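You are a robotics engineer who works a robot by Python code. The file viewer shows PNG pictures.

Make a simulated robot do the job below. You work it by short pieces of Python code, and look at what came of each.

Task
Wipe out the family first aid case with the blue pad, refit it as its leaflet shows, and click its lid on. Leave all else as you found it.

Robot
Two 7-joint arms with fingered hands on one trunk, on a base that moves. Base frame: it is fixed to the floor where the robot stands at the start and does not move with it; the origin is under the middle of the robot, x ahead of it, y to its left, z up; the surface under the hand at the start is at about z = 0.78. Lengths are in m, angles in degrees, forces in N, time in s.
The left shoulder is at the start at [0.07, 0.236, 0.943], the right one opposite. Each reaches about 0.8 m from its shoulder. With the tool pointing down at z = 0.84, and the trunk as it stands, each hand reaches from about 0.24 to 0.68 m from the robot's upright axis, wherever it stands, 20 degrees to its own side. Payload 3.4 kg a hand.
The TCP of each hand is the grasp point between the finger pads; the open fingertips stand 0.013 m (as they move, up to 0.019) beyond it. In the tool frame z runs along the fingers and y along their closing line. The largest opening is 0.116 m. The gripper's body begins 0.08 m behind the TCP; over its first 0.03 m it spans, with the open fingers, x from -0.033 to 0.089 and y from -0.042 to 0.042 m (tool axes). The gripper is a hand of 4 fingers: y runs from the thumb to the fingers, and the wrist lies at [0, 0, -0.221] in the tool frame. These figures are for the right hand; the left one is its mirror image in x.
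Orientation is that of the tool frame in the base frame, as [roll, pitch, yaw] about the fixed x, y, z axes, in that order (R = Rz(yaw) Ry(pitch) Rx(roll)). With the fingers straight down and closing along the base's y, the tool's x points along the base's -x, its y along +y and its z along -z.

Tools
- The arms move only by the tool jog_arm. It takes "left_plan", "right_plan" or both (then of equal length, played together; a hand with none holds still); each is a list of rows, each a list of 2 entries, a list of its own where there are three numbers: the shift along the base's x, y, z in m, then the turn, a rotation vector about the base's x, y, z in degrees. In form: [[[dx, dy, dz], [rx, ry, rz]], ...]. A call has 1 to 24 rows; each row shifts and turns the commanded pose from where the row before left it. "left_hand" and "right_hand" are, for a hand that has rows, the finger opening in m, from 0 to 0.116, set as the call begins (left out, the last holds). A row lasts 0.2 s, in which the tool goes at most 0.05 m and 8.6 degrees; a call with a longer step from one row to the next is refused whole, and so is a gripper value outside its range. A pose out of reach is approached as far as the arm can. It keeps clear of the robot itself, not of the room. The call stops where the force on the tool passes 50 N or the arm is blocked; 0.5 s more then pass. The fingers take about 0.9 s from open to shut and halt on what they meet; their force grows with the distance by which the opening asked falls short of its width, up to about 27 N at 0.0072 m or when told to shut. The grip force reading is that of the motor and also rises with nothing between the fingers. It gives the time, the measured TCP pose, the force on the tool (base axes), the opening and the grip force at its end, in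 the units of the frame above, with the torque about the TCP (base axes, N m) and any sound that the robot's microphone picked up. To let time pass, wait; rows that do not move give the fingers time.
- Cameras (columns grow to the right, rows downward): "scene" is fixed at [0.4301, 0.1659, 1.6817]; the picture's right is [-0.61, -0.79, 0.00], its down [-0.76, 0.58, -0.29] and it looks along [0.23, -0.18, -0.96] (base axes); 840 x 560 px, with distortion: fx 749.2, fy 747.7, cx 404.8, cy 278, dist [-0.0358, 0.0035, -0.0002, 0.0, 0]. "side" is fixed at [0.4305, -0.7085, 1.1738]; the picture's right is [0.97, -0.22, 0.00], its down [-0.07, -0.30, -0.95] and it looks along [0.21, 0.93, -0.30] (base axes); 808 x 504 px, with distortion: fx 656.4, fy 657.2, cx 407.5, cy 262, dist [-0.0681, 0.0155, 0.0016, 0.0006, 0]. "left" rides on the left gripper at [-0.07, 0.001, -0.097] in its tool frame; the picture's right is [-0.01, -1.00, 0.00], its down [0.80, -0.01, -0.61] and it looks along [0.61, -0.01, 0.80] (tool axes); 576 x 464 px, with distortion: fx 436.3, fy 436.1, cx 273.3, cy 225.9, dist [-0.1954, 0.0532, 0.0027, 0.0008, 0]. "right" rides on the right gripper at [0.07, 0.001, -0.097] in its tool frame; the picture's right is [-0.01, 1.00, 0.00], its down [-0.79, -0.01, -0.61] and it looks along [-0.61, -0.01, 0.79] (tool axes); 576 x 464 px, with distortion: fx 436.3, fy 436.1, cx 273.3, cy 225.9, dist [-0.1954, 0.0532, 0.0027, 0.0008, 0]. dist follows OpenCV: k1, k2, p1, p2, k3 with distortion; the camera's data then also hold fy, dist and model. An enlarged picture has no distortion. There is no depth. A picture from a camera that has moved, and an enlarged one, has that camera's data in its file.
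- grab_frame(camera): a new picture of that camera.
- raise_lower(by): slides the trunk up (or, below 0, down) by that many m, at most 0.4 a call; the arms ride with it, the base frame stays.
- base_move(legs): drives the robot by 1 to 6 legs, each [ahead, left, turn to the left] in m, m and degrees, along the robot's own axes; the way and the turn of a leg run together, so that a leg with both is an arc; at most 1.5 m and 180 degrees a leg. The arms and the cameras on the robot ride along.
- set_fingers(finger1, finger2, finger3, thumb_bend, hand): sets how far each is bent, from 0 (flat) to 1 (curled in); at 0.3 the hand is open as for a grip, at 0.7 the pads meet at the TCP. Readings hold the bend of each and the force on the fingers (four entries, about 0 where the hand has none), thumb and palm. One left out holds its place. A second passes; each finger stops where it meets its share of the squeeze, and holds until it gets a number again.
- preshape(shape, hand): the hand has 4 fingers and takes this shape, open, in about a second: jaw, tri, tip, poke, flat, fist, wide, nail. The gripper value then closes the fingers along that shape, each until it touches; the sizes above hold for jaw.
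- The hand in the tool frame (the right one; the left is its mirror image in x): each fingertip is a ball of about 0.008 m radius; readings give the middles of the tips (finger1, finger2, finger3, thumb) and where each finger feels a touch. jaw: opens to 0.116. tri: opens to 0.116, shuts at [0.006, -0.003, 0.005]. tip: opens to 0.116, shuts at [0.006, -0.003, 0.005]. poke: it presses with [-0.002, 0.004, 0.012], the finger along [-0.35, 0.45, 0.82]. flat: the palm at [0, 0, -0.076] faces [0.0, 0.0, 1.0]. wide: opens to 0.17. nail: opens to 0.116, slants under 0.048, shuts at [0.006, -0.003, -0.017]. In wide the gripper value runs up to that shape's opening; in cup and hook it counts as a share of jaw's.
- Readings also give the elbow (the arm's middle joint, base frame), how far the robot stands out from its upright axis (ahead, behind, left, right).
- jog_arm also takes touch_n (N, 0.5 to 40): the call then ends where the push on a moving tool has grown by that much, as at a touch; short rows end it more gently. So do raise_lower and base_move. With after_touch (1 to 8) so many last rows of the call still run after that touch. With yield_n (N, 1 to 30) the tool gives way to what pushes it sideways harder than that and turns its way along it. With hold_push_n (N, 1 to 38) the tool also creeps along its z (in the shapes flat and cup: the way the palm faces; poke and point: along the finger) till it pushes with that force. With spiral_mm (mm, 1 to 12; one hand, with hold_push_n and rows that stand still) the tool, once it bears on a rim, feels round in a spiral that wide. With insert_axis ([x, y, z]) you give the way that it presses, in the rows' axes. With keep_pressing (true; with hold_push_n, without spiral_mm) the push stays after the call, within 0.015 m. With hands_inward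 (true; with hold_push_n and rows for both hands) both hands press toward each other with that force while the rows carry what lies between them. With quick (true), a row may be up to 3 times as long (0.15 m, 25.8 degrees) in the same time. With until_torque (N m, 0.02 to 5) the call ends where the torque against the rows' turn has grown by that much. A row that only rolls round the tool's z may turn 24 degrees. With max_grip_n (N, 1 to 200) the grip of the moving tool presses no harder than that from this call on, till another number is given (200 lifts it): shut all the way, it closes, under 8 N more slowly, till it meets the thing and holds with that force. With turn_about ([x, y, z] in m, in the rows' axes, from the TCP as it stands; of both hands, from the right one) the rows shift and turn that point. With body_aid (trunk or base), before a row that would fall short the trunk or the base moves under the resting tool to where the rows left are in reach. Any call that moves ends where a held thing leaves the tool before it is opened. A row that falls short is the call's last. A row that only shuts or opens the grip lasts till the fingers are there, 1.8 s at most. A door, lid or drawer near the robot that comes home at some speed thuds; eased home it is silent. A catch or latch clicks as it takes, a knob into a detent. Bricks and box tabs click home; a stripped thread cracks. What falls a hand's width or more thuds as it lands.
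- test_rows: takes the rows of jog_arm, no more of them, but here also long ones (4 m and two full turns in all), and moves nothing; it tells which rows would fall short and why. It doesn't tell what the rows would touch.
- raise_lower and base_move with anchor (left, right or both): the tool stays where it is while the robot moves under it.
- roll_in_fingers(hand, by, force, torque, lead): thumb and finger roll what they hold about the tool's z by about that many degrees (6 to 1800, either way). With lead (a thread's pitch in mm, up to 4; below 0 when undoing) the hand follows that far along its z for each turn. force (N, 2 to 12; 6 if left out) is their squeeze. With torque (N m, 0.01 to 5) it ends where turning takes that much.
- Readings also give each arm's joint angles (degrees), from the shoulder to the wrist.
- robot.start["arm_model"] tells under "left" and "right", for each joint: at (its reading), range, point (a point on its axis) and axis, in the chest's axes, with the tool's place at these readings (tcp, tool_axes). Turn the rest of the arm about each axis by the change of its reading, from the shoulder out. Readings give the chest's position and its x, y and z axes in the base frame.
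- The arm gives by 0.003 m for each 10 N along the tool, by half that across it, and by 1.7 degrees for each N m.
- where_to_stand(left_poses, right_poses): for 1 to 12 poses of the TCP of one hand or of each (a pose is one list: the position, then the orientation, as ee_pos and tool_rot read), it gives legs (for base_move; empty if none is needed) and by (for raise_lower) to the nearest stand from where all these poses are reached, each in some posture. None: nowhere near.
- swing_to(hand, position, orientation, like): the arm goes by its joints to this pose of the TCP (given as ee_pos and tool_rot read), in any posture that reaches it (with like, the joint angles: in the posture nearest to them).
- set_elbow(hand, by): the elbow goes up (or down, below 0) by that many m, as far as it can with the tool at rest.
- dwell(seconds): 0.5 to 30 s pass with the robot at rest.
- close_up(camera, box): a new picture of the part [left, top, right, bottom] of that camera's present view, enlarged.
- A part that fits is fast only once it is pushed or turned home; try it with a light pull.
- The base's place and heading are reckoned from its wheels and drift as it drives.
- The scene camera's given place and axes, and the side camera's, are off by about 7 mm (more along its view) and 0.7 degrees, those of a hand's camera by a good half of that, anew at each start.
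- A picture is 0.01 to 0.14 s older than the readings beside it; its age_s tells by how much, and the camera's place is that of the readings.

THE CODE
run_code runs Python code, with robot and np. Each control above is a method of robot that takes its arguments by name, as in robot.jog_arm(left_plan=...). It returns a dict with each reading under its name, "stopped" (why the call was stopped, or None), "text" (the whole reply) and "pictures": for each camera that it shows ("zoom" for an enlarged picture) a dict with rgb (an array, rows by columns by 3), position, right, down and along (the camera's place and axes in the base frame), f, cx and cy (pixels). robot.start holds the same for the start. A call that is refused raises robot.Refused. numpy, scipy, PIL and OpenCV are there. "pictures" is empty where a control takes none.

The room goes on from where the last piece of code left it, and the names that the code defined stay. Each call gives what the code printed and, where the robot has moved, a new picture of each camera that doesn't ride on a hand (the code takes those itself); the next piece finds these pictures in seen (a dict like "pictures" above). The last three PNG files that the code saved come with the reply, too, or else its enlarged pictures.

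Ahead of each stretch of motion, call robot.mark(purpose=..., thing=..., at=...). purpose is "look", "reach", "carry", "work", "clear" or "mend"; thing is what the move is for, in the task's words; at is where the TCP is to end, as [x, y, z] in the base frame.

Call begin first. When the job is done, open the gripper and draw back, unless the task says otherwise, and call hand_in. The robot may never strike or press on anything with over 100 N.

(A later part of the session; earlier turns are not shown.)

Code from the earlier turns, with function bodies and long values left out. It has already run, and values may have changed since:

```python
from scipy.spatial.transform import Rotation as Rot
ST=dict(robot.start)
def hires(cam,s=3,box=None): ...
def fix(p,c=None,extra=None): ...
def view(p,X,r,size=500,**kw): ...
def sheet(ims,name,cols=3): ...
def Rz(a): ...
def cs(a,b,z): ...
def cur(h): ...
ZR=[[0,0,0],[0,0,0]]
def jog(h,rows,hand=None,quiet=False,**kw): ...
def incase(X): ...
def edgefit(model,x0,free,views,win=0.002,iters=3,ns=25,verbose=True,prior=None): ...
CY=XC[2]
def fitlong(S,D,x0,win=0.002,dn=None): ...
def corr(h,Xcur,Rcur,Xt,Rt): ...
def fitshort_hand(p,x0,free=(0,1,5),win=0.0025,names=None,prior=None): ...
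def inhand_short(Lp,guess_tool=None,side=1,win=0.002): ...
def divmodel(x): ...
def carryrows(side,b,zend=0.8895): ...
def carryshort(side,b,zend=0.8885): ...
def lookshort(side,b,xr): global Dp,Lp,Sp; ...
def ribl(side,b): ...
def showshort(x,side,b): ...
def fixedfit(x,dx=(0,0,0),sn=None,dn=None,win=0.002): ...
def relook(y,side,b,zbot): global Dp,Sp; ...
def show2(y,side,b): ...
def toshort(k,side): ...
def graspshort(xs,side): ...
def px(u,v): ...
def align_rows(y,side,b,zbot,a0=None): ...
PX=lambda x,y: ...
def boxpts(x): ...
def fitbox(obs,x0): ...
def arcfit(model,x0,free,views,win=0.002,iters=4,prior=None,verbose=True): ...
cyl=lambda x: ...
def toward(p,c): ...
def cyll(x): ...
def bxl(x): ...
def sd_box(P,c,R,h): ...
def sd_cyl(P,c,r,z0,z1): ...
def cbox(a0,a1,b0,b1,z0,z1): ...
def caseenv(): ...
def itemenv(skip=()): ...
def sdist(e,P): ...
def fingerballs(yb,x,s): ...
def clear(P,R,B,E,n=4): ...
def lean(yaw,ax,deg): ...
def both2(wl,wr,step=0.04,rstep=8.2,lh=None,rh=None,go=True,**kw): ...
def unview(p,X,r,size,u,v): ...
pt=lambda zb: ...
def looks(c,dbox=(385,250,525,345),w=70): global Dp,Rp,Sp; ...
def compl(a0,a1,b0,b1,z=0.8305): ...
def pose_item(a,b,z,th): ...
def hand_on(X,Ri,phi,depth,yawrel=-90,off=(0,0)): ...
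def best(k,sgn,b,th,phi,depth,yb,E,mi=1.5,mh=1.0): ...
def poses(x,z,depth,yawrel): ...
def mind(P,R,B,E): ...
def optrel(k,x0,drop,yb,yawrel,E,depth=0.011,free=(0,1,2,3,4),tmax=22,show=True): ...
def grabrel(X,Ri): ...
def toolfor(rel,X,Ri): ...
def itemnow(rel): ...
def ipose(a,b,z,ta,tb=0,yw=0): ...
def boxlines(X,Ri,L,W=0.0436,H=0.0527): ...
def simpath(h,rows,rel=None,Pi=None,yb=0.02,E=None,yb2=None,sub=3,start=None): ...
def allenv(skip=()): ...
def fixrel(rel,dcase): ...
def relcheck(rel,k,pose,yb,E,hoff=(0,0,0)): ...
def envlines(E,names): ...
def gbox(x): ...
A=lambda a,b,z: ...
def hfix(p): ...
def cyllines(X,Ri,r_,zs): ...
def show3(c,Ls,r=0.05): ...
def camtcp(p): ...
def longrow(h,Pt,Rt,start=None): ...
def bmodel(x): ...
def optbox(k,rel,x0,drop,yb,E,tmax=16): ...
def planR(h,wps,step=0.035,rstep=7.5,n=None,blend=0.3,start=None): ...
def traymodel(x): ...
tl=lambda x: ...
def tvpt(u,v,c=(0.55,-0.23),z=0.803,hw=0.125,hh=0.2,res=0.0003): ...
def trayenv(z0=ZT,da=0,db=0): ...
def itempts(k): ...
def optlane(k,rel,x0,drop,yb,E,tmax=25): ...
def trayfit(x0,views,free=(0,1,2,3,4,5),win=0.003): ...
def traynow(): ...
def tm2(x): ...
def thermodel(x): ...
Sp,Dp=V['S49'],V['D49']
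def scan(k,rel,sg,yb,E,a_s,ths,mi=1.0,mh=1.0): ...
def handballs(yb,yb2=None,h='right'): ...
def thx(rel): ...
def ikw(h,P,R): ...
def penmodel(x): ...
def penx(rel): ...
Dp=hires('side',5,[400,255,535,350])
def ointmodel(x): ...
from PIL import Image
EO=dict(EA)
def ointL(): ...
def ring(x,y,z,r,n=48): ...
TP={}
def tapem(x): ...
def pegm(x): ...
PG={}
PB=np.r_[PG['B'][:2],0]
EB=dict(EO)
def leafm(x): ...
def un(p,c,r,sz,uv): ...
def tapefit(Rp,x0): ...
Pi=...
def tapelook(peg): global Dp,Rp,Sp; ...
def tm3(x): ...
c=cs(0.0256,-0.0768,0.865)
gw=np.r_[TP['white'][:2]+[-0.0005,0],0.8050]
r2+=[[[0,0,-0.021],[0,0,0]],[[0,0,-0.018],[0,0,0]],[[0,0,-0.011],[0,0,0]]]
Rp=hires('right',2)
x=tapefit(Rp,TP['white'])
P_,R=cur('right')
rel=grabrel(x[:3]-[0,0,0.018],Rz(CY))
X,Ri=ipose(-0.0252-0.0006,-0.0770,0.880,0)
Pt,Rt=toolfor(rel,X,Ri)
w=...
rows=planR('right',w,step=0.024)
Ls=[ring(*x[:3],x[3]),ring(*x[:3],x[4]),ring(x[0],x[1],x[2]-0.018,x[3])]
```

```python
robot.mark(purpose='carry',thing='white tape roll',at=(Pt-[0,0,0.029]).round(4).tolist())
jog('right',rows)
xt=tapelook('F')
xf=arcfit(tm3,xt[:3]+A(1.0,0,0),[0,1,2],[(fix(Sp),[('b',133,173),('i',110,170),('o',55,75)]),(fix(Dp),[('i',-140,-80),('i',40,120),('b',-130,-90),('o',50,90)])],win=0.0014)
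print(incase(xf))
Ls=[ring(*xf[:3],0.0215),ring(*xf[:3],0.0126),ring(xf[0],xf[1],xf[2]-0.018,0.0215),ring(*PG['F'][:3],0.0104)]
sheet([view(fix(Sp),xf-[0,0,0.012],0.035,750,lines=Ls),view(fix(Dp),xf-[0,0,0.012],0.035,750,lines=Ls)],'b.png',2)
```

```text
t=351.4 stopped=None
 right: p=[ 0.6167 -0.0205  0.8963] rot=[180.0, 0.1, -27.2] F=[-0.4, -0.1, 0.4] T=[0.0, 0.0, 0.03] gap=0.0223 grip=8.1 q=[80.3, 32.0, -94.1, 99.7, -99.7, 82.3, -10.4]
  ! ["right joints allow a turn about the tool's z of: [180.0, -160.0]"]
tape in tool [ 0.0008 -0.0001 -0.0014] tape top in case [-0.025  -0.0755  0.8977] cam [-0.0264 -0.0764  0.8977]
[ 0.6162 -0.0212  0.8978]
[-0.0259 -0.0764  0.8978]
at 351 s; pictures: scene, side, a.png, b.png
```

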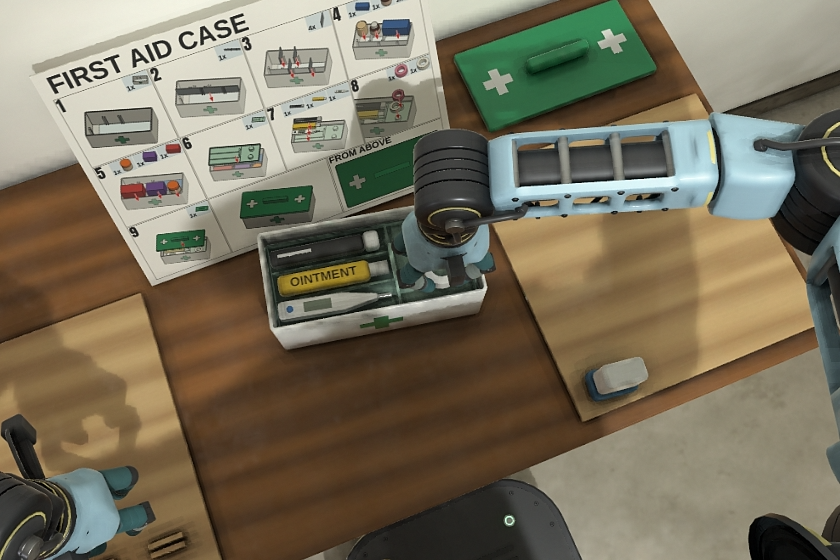

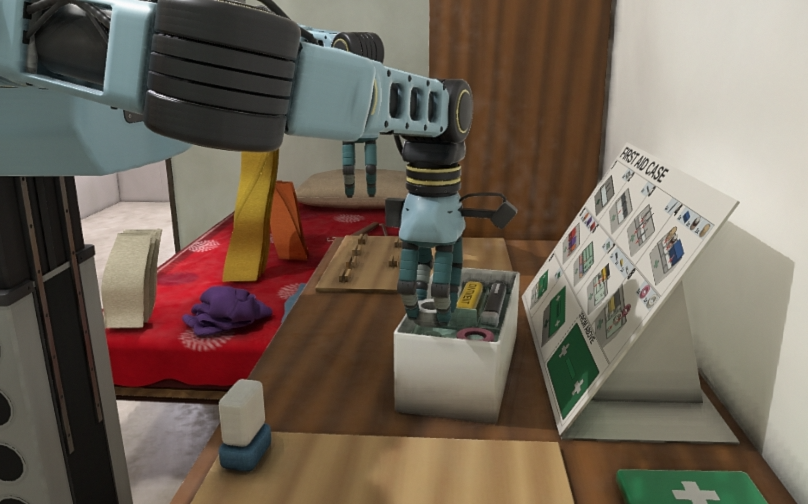

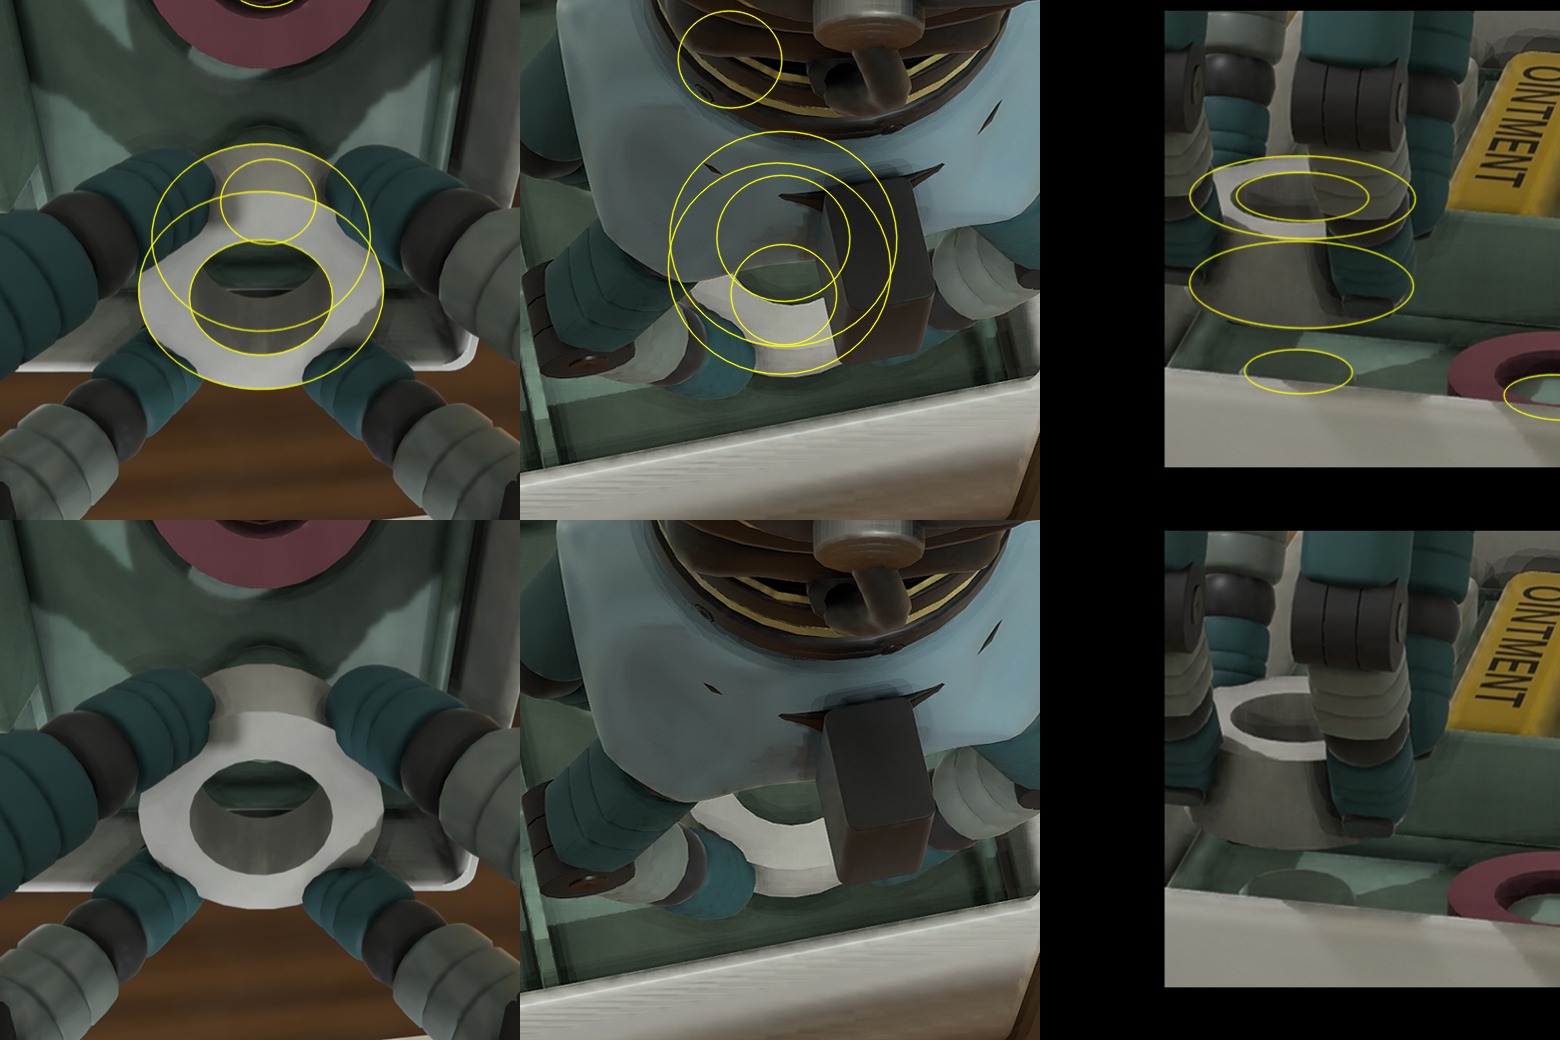

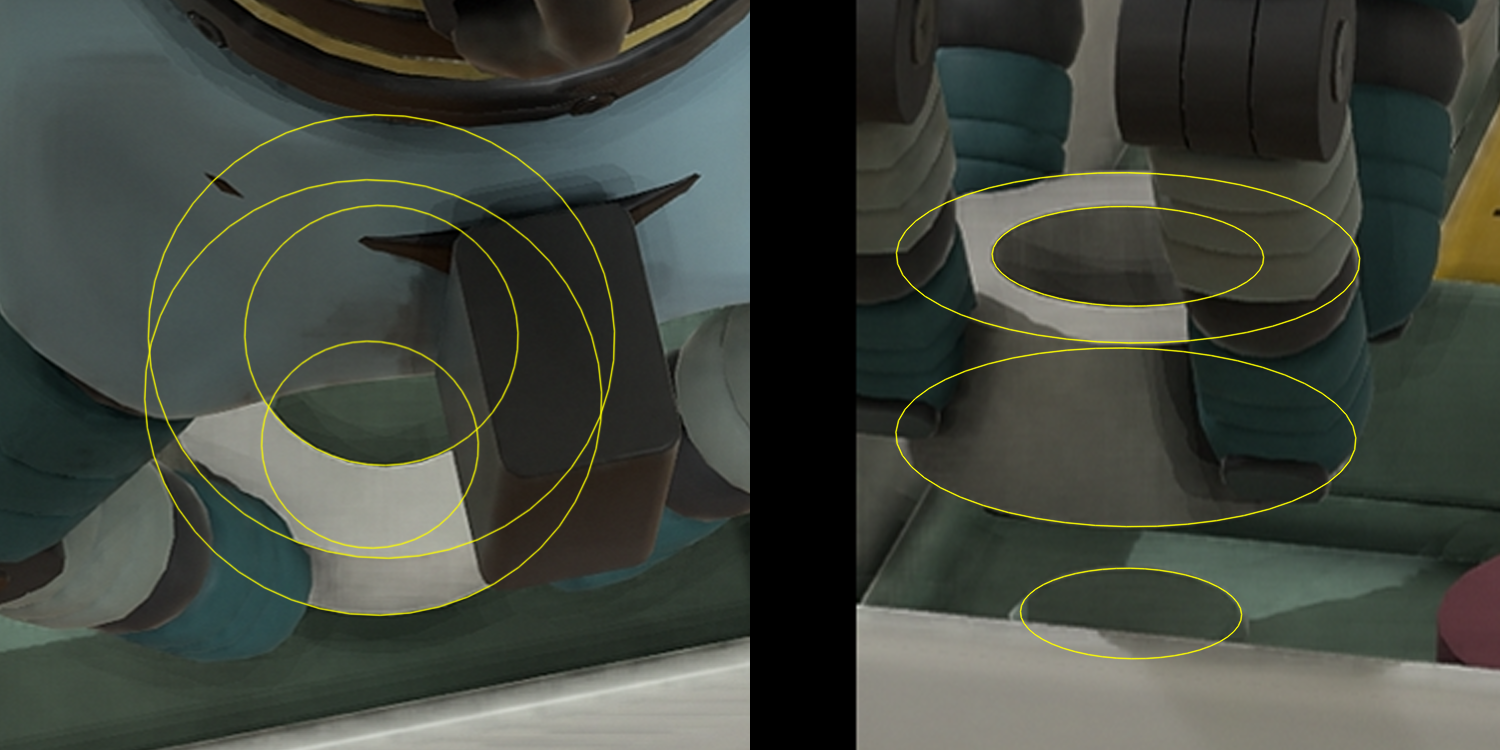

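```python
rel=grabrel(xf-[0,0,0.018],Rz(CY))
rows=[[A(0.9,-0.5,-7),[0,0,0]],[A(0,0,-7),[0,0,0]],[A(0,0,-5),[0,0,0]],[A(0,0,-5),[0,0,0]],[A(0,0,-4.5),[0,0,0]]]
simpath('right',rows,None,None,0.018,EO)
jog('right',rows,touch_n=2.0)
print(incase(itemnow(rel)[0]))
xt=tapelook('F')
```

```text
0:wallF 4; 1:wallF 3; 2:wallF 3; 3:wallF 3; 4:rimF 2
t=353.2 stopped=None
 right: p=[ 0.617  -0.0209  0.869 ] rot=[180.0, 0.0, -27.2] F=[0.1, -1.4, 0.1] T=[0.0, -0.01, 0.02] gap=0.0225 grip=7.8 q=[77.7, 31.2, -95.7, 97.5, -102.2, 79.5, -11.2]
  ! ["right joints allow a turn about the tool's z of: [210.0, -160.0]"]
[-0.0254 -0.0767  0.8525]
tape in tool [ 0.0005 -0.0001 -0.0012] tape top in case [-0.0248 -0.0757  0.8702] cam [-0.0254 -0.0767  0.8683]
at 353 s; pictures: scene, side, a.png
```

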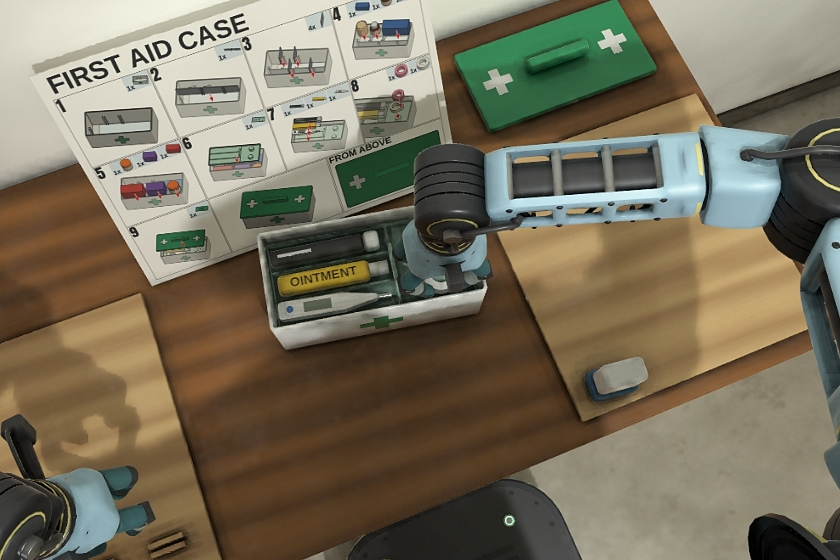

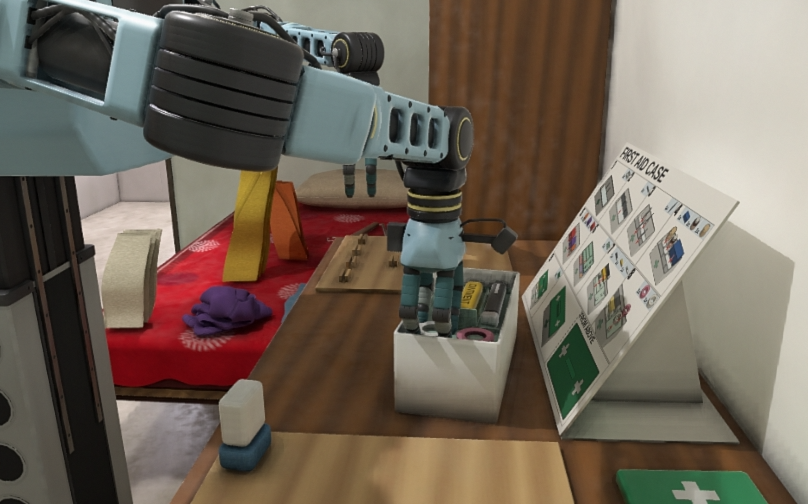

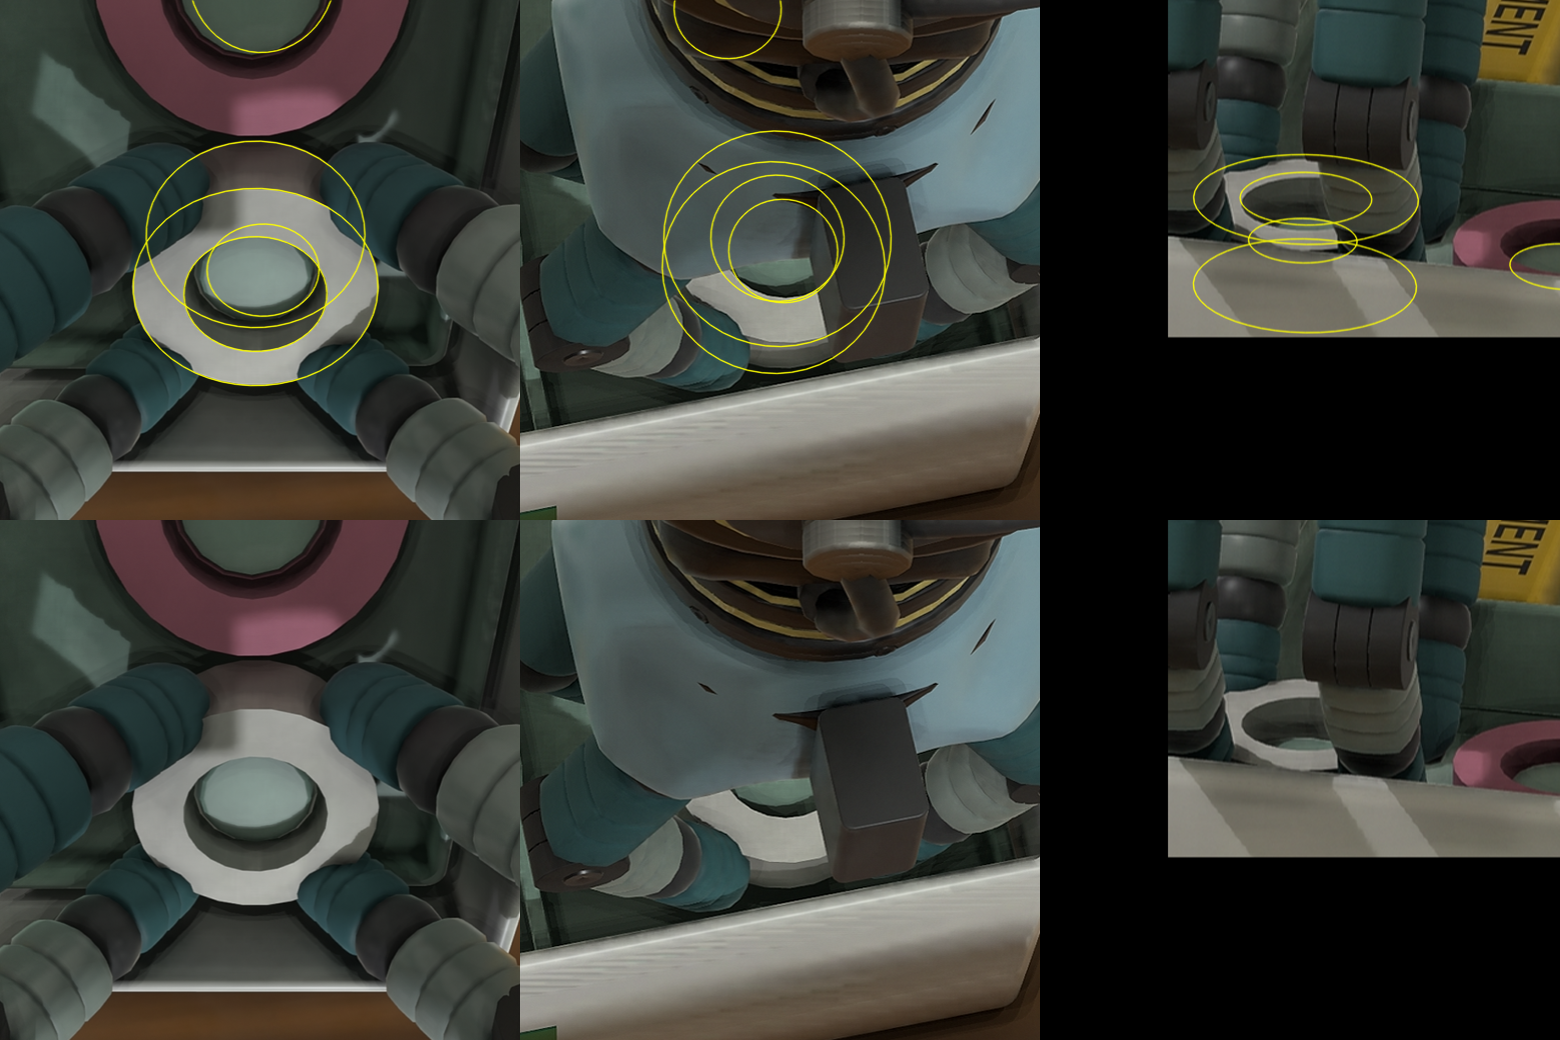

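```python
P_,R=cur('right')
robot.mark(purpose='clear',thing='white tape roll',at=(P_+[0,0,0.04]).round(4).tolist())
jog('right',[ZR,[[0,0,0.004],[0,0,0]],[A(1,0.5,13),[0,0,0]],[A(2,0,23),[0,0,0]]],hand=0.030)
c=cs(-0.025,-0.077,0.865)
looks(c,(390,275,530,350),w=70)
Ls=[ring(*c,0.0215),ring(*c,0.0126),ring(*c[:2],0.847,0.0215)]
show3(c,Ls,0.05)
pLid=fix(hires('scene',6,[440,0,670,140]));dLid=fix(hires('side',5,[600,440,808,504]))
Image.fromarray(pLid['rgb']).save('b.png');Image.fromarray(dLid['rgb']).save('c.png')
```

```text
t=355.0 stopped=None
 right: p=[ 0.6203 -0.0226  0.9082] rot=[180.0, 0.0, -27.2] F=[0.0, 0.5, -0.3] T=[-0.01, -0.01, -0.04] gap=0.0288 grip=0.1 q=[81.2, 32.1, -93.0, 99.5, -98.7, 83.6, -11.1]
  ! ["right joints allow a turn about the tool's z of: [180.0, -160.0]"]
at 355 s; pictures: scene, side, a.png, b.png, c.png
```

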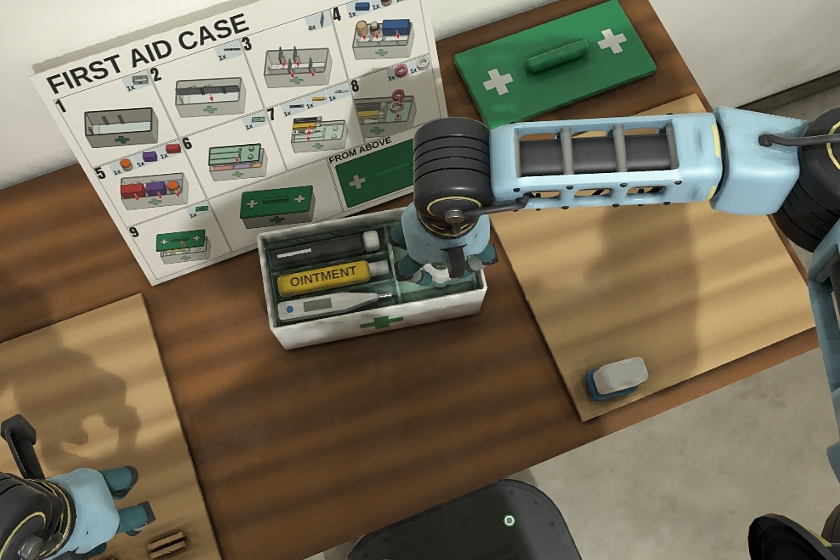

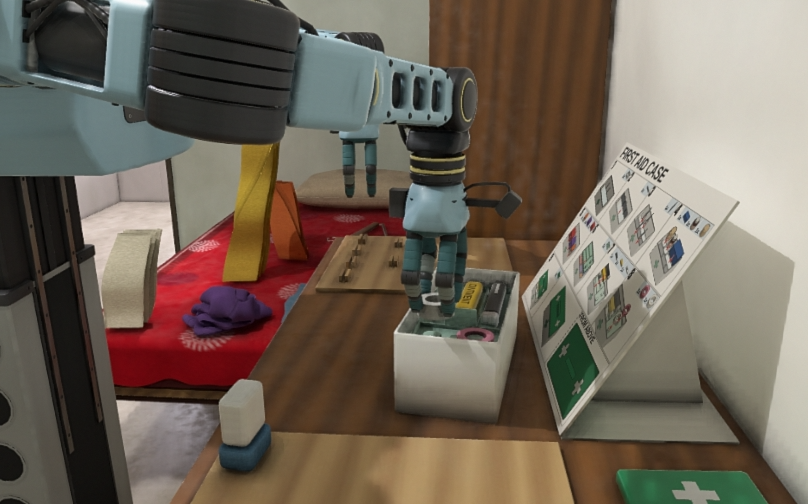

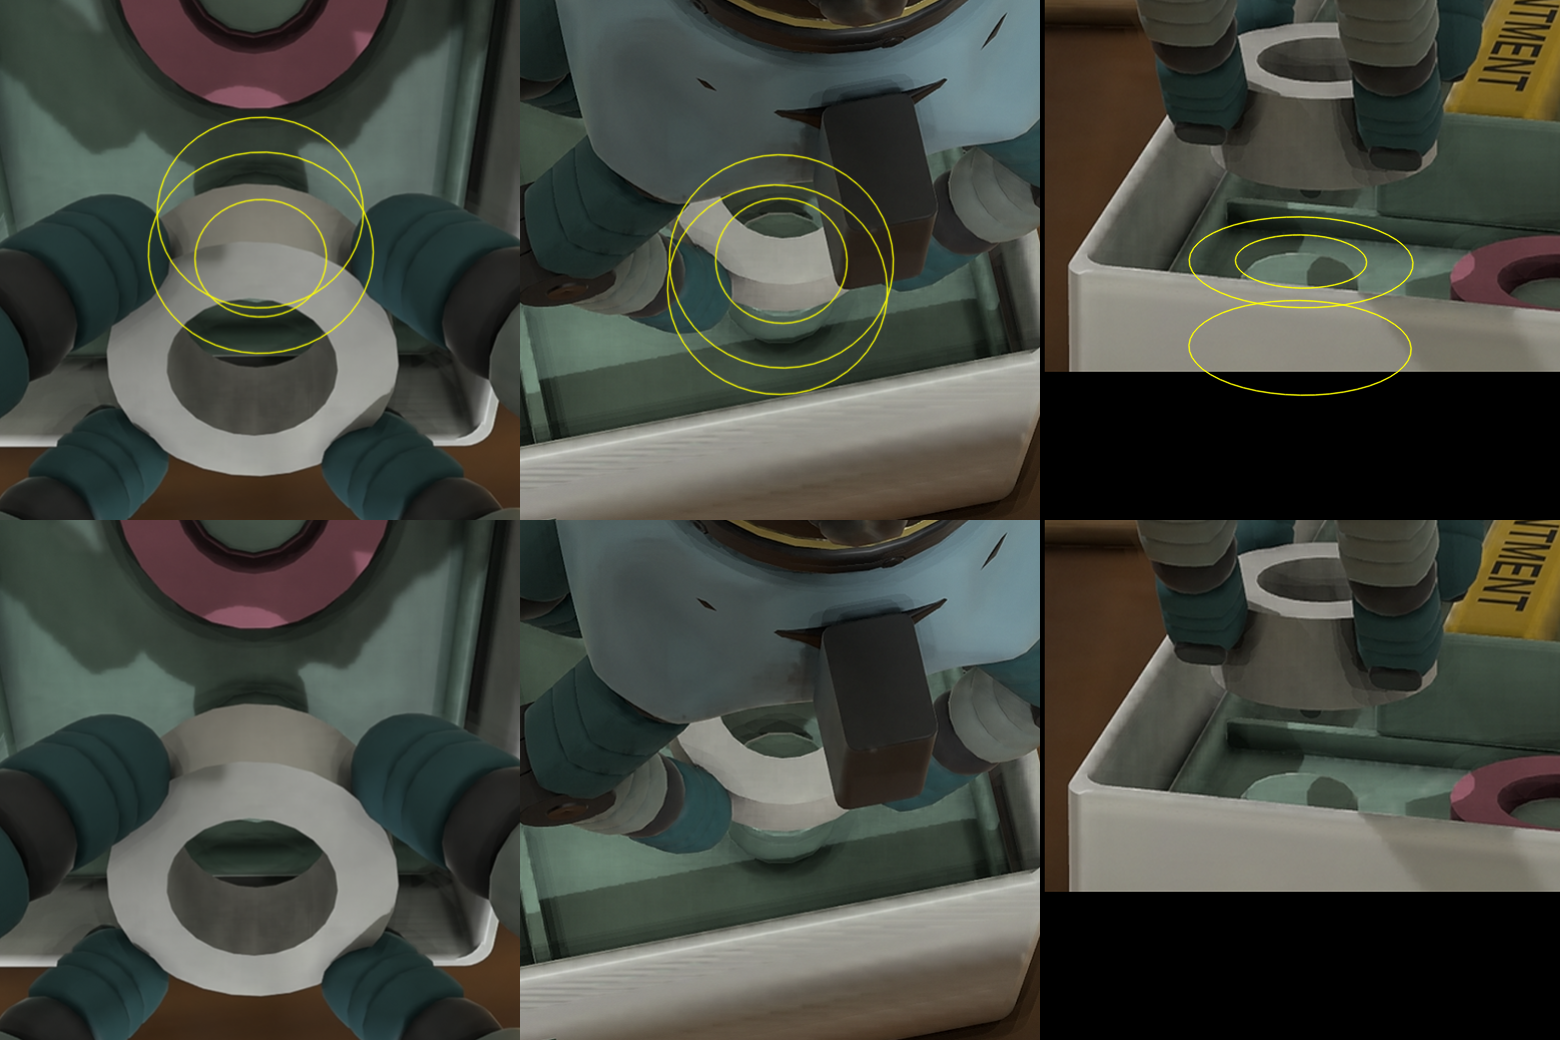

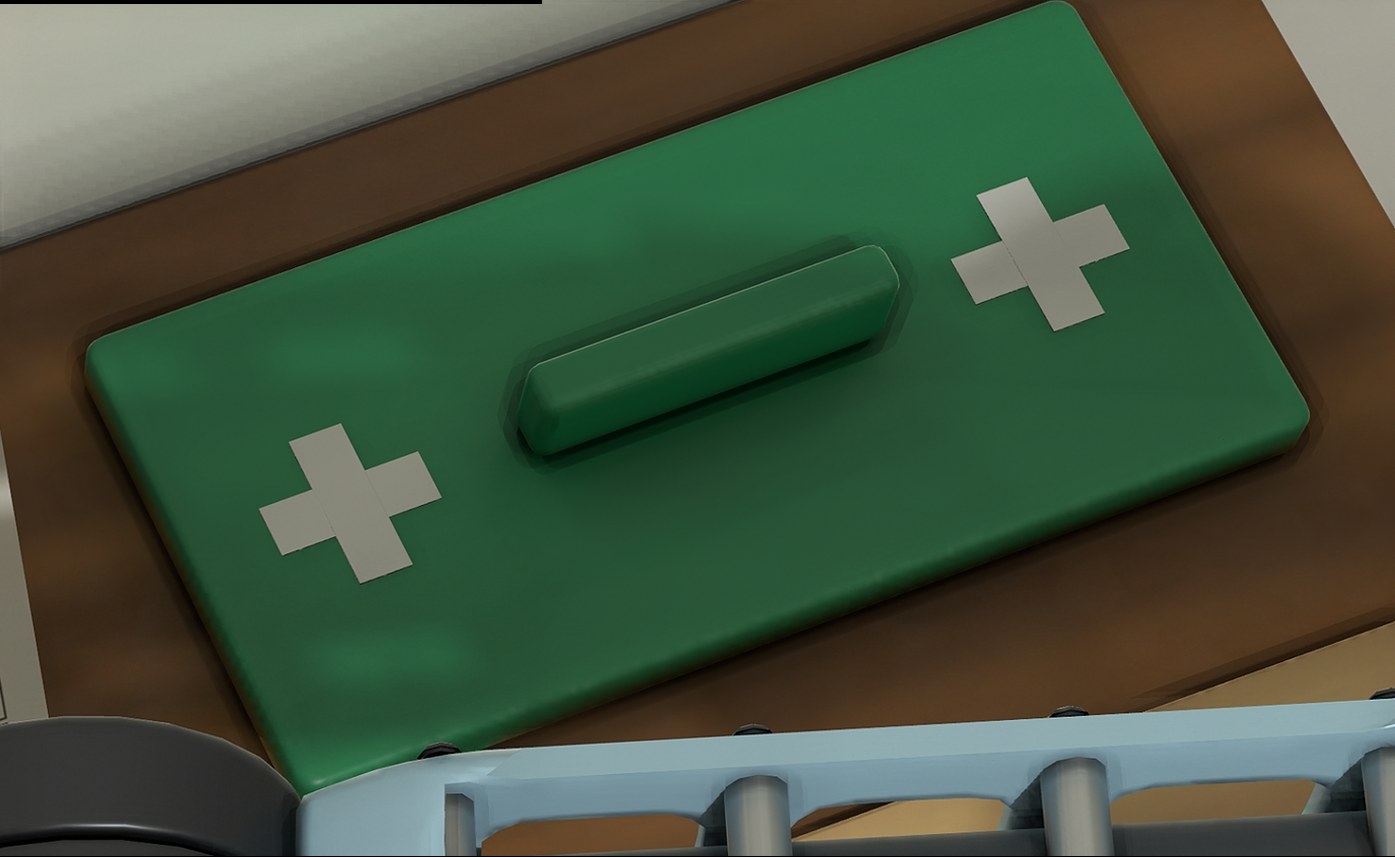

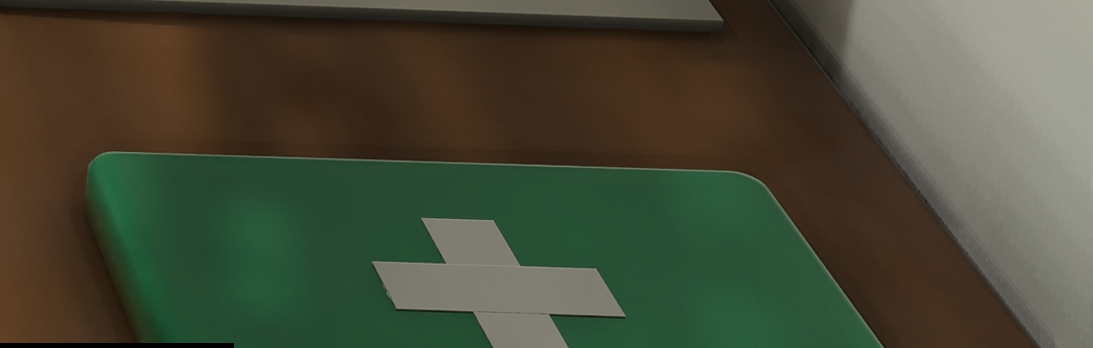

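```python
P_,R=cur('right')
robot.mark(purpose='mend',thing='white tape roll',at=[0.617,-0.0215,0.869])
jog('right',[ZR],hand=0,max_grip_n=8)
print(ST['right_fingertips'],ST['right_finger forces'])
xt=tapelook('F')
xf=arcfit(tm3,xt[:3],[0,1,2],[(fix(Sp),[('b',133,173),('i',110,170),('o',55,75)]),(fix(Dp),[('i',-140,-80),('i',70,150),('b',-130,-90),('o',70,110)])],win=0.0014)
print(incase(xf))
Ls=[ring(*xf[:3],0.0215),ring(*xf[:3],0.0126),ring(xf[0],xf[1],xf[2]-0.018,0.0215),ring(*PG['F'][:3],0.0104),ring(*PG['B'][:3],0.0104)]
sheet([view(fix(Sp),xf-[0,0,0.012],0.04,750,lines=Ls),view(fix(Dp),xf-[0,0,0.018],0.04,750,lines=Ls)],'b.png',2)
```

```text
t=355.9 stopped=None
 right: p=[ 0.6201 -0.0225  0.9083] rot=[180.0, 0.1, -27.2] F=[0.2, -0.5, 0.2] T=[0.0, 0.0, -0.01] gap=0.0223 grip=7.9 q=[81.2, 32.1, -92.9, 99.5, -98.7, 83.7, -11.1]
  ! ["right joints allow a turn about the tool's z of: [180.0, -160.0]"]
[[0.019, 0.018, 0.0033], [-0.0199, 0.0145, 0.0028], [-0.0187, -0.0181, 0.0037], [0.0193, -0.0161, 0.0035]] [4.7, 4.3, 4.3, 0.1, 3.9, 0.1]
tape in tool [ 0.0042  0.0009 -0.0045] tape top in case [-0.0176 -0.0767  0.9128] cam [-0.0185 -0.0781  0.9121]
[ 0.6237 -0.0261  0.9122]
[-0.017  -0.0773  0.9122]
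at 356 s; pictures: scene, side, a.png, b.png
```

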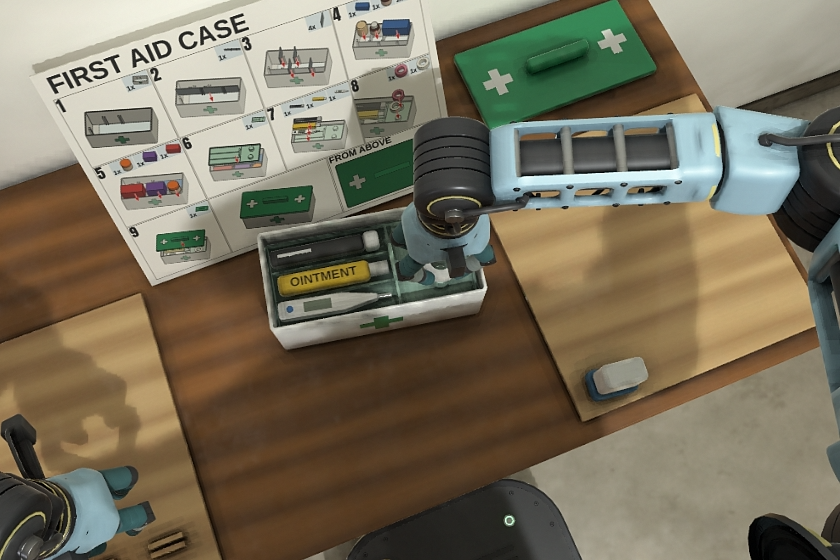

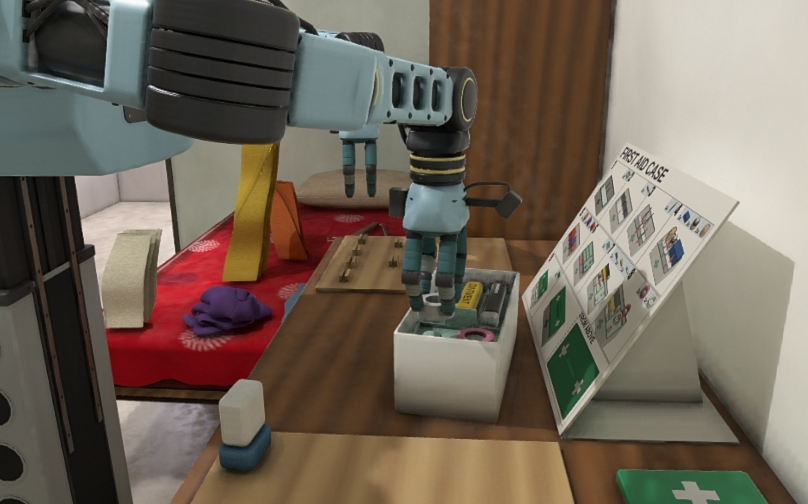

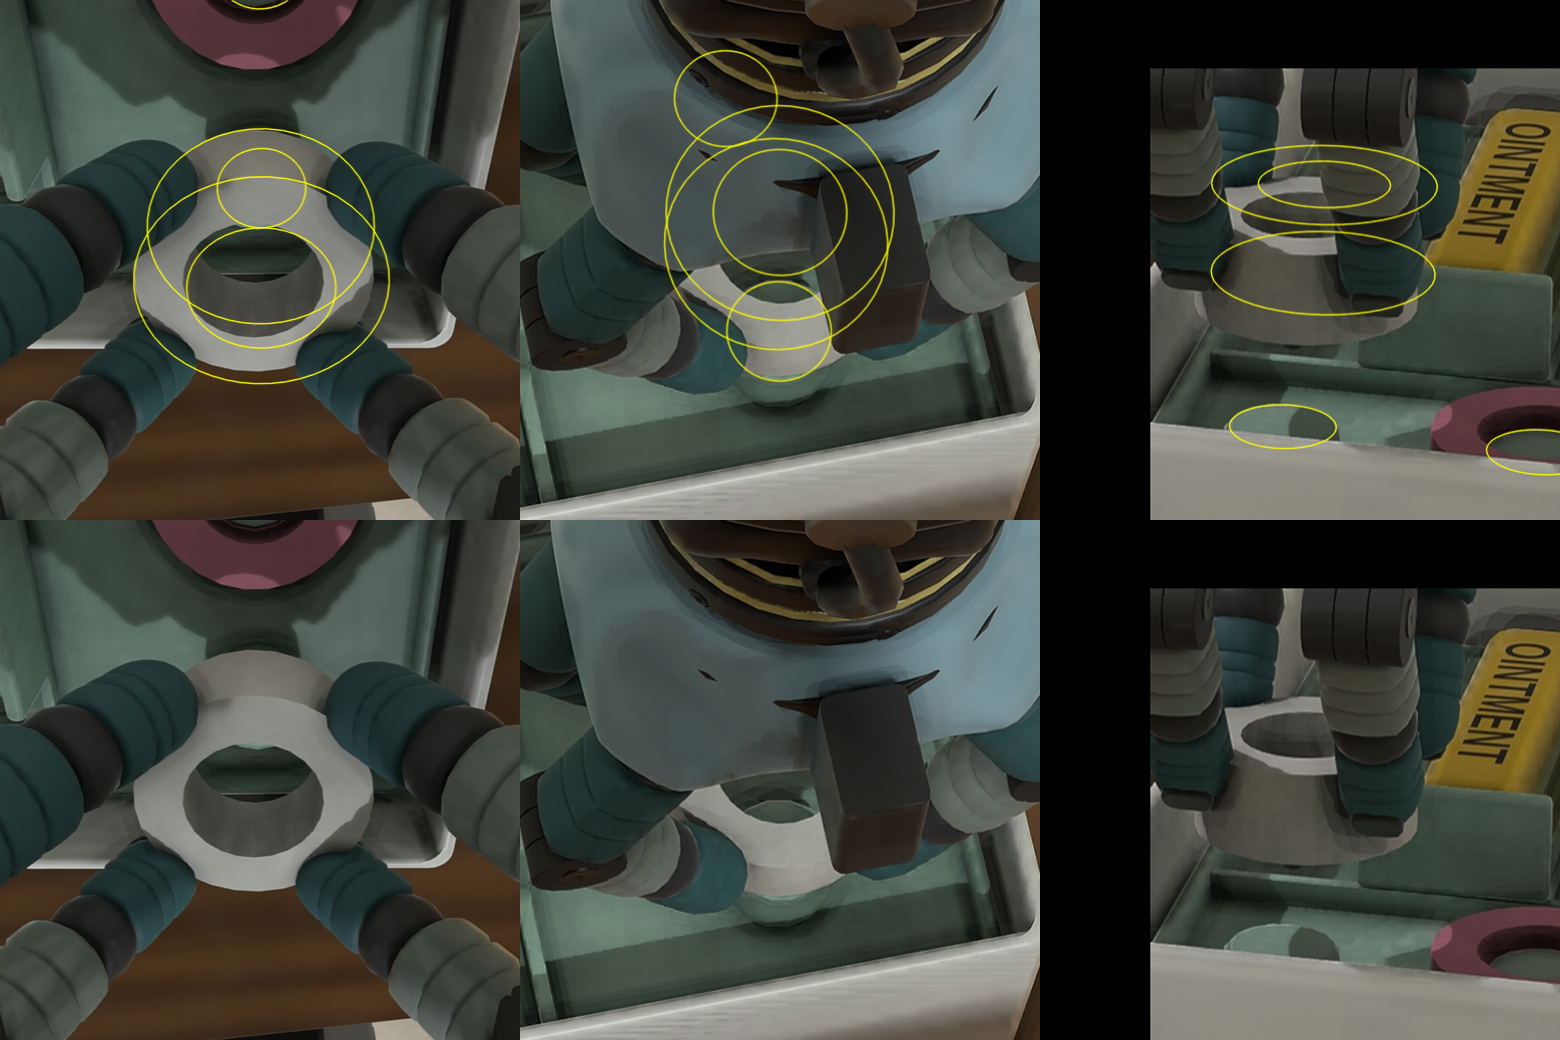

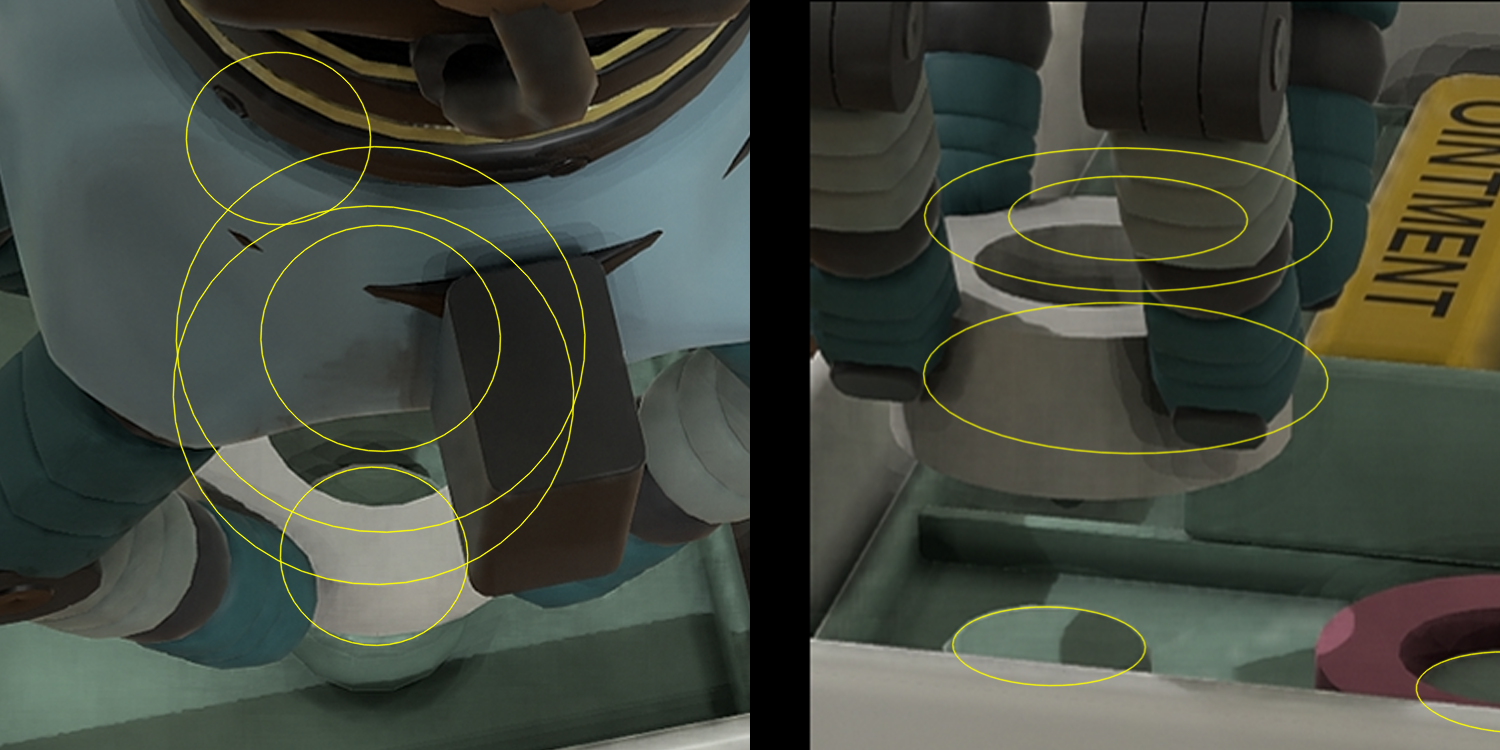

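```python
def tfit(x0,views,free,win=0.0015):
    # x: top centre, tilt about base x,y (mrad-scaled as metres/10)
    def m2(x):
        Rm=Rot.from_rotvec([x[3]*50,x[4]*50,0]).as_matrix();E={}
        for p,arcs in views:
            for nm,a0,a1 in arcs:
                r,z={'o':(0.0215,0),'i':(0.0126,0),'b':(0.0215,-0.018),'ib':(0.0126,-0.018)}[nm]
                for a in np.arange(a0,a1+0.1,10):
                    t=np.radians(a);X=x[:3]+Rm@np.array([r*np.cos(t),r*np.sin(t),z]);d=Rm@np.array([-np.sin(t),np.cos(t),0])*0.0005
                    E[f'{nm}@{a}']=(X-d,X+d)
        return E
    vs=[(p,[(f'{nm}@{a}',0.5,0.5) for nm,a0,a1 in arcs for a in np.arange(a0,a1+0.1,10)]) for p,arcs in views]
    x=edgefit(m2,x0,free,vs,win=win,iters=5,ns=1,verbose=False)
    Rm=Rot.from_rotvec([x[3]*50,x[4]*50,0]).as_matrix()
    return x,Rm
y0=-27
xh,Rh=tfit(np.r_[cs(-0.0214,-0.0755,0.907),0,0],[(hfix(Rp),[('i',0,350),('o',y0-20,y0+20),('o',y0+160,y0+200),('o',y0+80,y0+100),('o',y0-100,y0-80),('b',y0-20,y0+20),('ib',y0+130,y0+230)])],[0,1,2,3,4],0.002)
print(incase(xh[:3]),np.degrees(Rz(-CY)@Rh[:,2]))
xf,Rf=tfit(np.r_[cs(-0.0216,-0.0765,0.9066),xh[3:]],[(fix(Sp),[('b',133,173),('i',110,180),('o',55,75)]),(fix(Dp),[('i',-170,-100),('i',70,150),('b',-160,-50),('o',70,110)])],[0,1,2,3,4],0.0015)
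print(incase(xf[:3]),np.degrees(Rz(-CY)@Rf[:,2]),incase(xf[:3]-Rf[:,2]*0.018))
mk=lambda x,Rm:cyllines(x[:3],Rm,0.0215,(0,-0.018))+cyllines(x[:3],Rm,0.0126,(0,))
sheet([view(hfix(Rp),xh[:3],0.035,600,lines=mk(xh,Rh)),view(fix(Sp),xf[:3]-[0,0,0.012],0.035,600,lines=mk(xf,Rf)),view(fix(Dp),xf[:3]-[0,0,0.012],0.035,600,lines=mk(xf,Rf))],'b.png',3)
```

```text
[-0.0207 -0.0753  0.9061] [-0.4817  0.7168 57.2893]
[-0.0209 -0.0763  0.9061] [-0.5312  0.5196 57.291 ] [-0.0207 -0.0765  0.8881]
at 356 s; pictures: b.png
```

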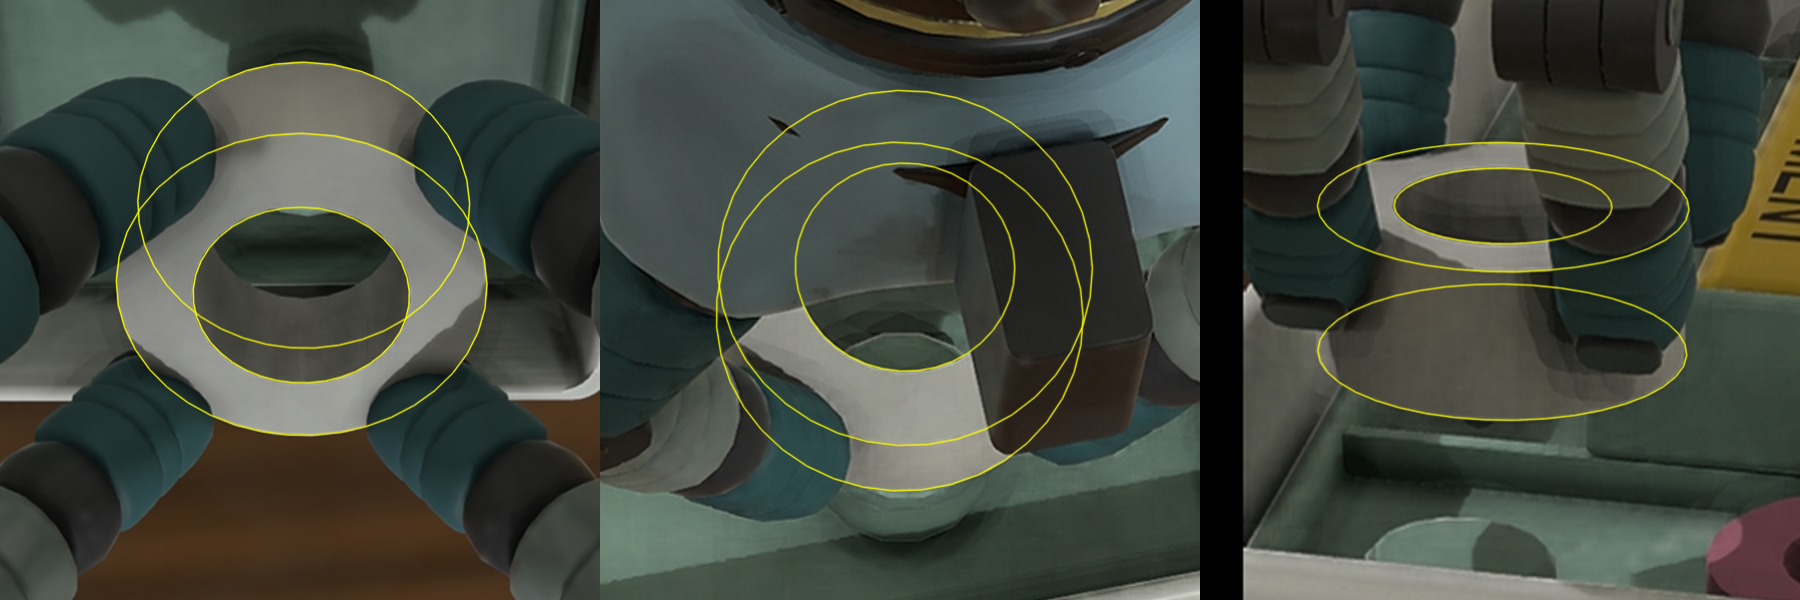

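```python
rel=grabrel(xf[:3]-Rf[:,2]*0.018,Rz(CY))
rows=[[A(-3.0,-0.4,-7),[0,0,0]],[A(-1.2,0,-9),[0,0,0]],[A(0,0,-7),[0,0,0]],[A(0,0,-5),[0,0,0]],[A(0,0,-5),[0,0,0]],[A(0,0,-5),[0,0,0]]]
simpath('right',rows,None,None,0.018,EO)
jog('right',rows,touch_n=2.0)
print(incase(itemnow(rel)[0]))
c=cs(-0.025,-0.077,0.868)
looks(c,(390,275,530,350),w=70)
Ls=[ring(*c,0.0215),ring(*c,0.0126),ring(*c[:2],0.850,0.0215)]
show3(c,Ls,0.05)
```

```text
0:wallF 12; 1:wallF 4; 2:wallF 2; 3:wallF 2; 4:wallF 2; 5:wallF 2
t=357.9 stopped=None
 right: p=[ 0.6159 -0.022   0.8715] rot=[180.0, 0.1, -27.2] F=[-0.5, 0.9, 0.0] T=[-0.05, 0.01, 0.0] gap=0.0222 grip=7.7 q=[77.7, 31.4, -95.3, 98.0, -102.3, 79.9, -10.9]
  ! ["right joints allow a turn about the tool's z of: [210.0, -160.0]"]
[-0.0247 -0.078   0.8513]
at 358 s; pictures: scene, side, a.png
```

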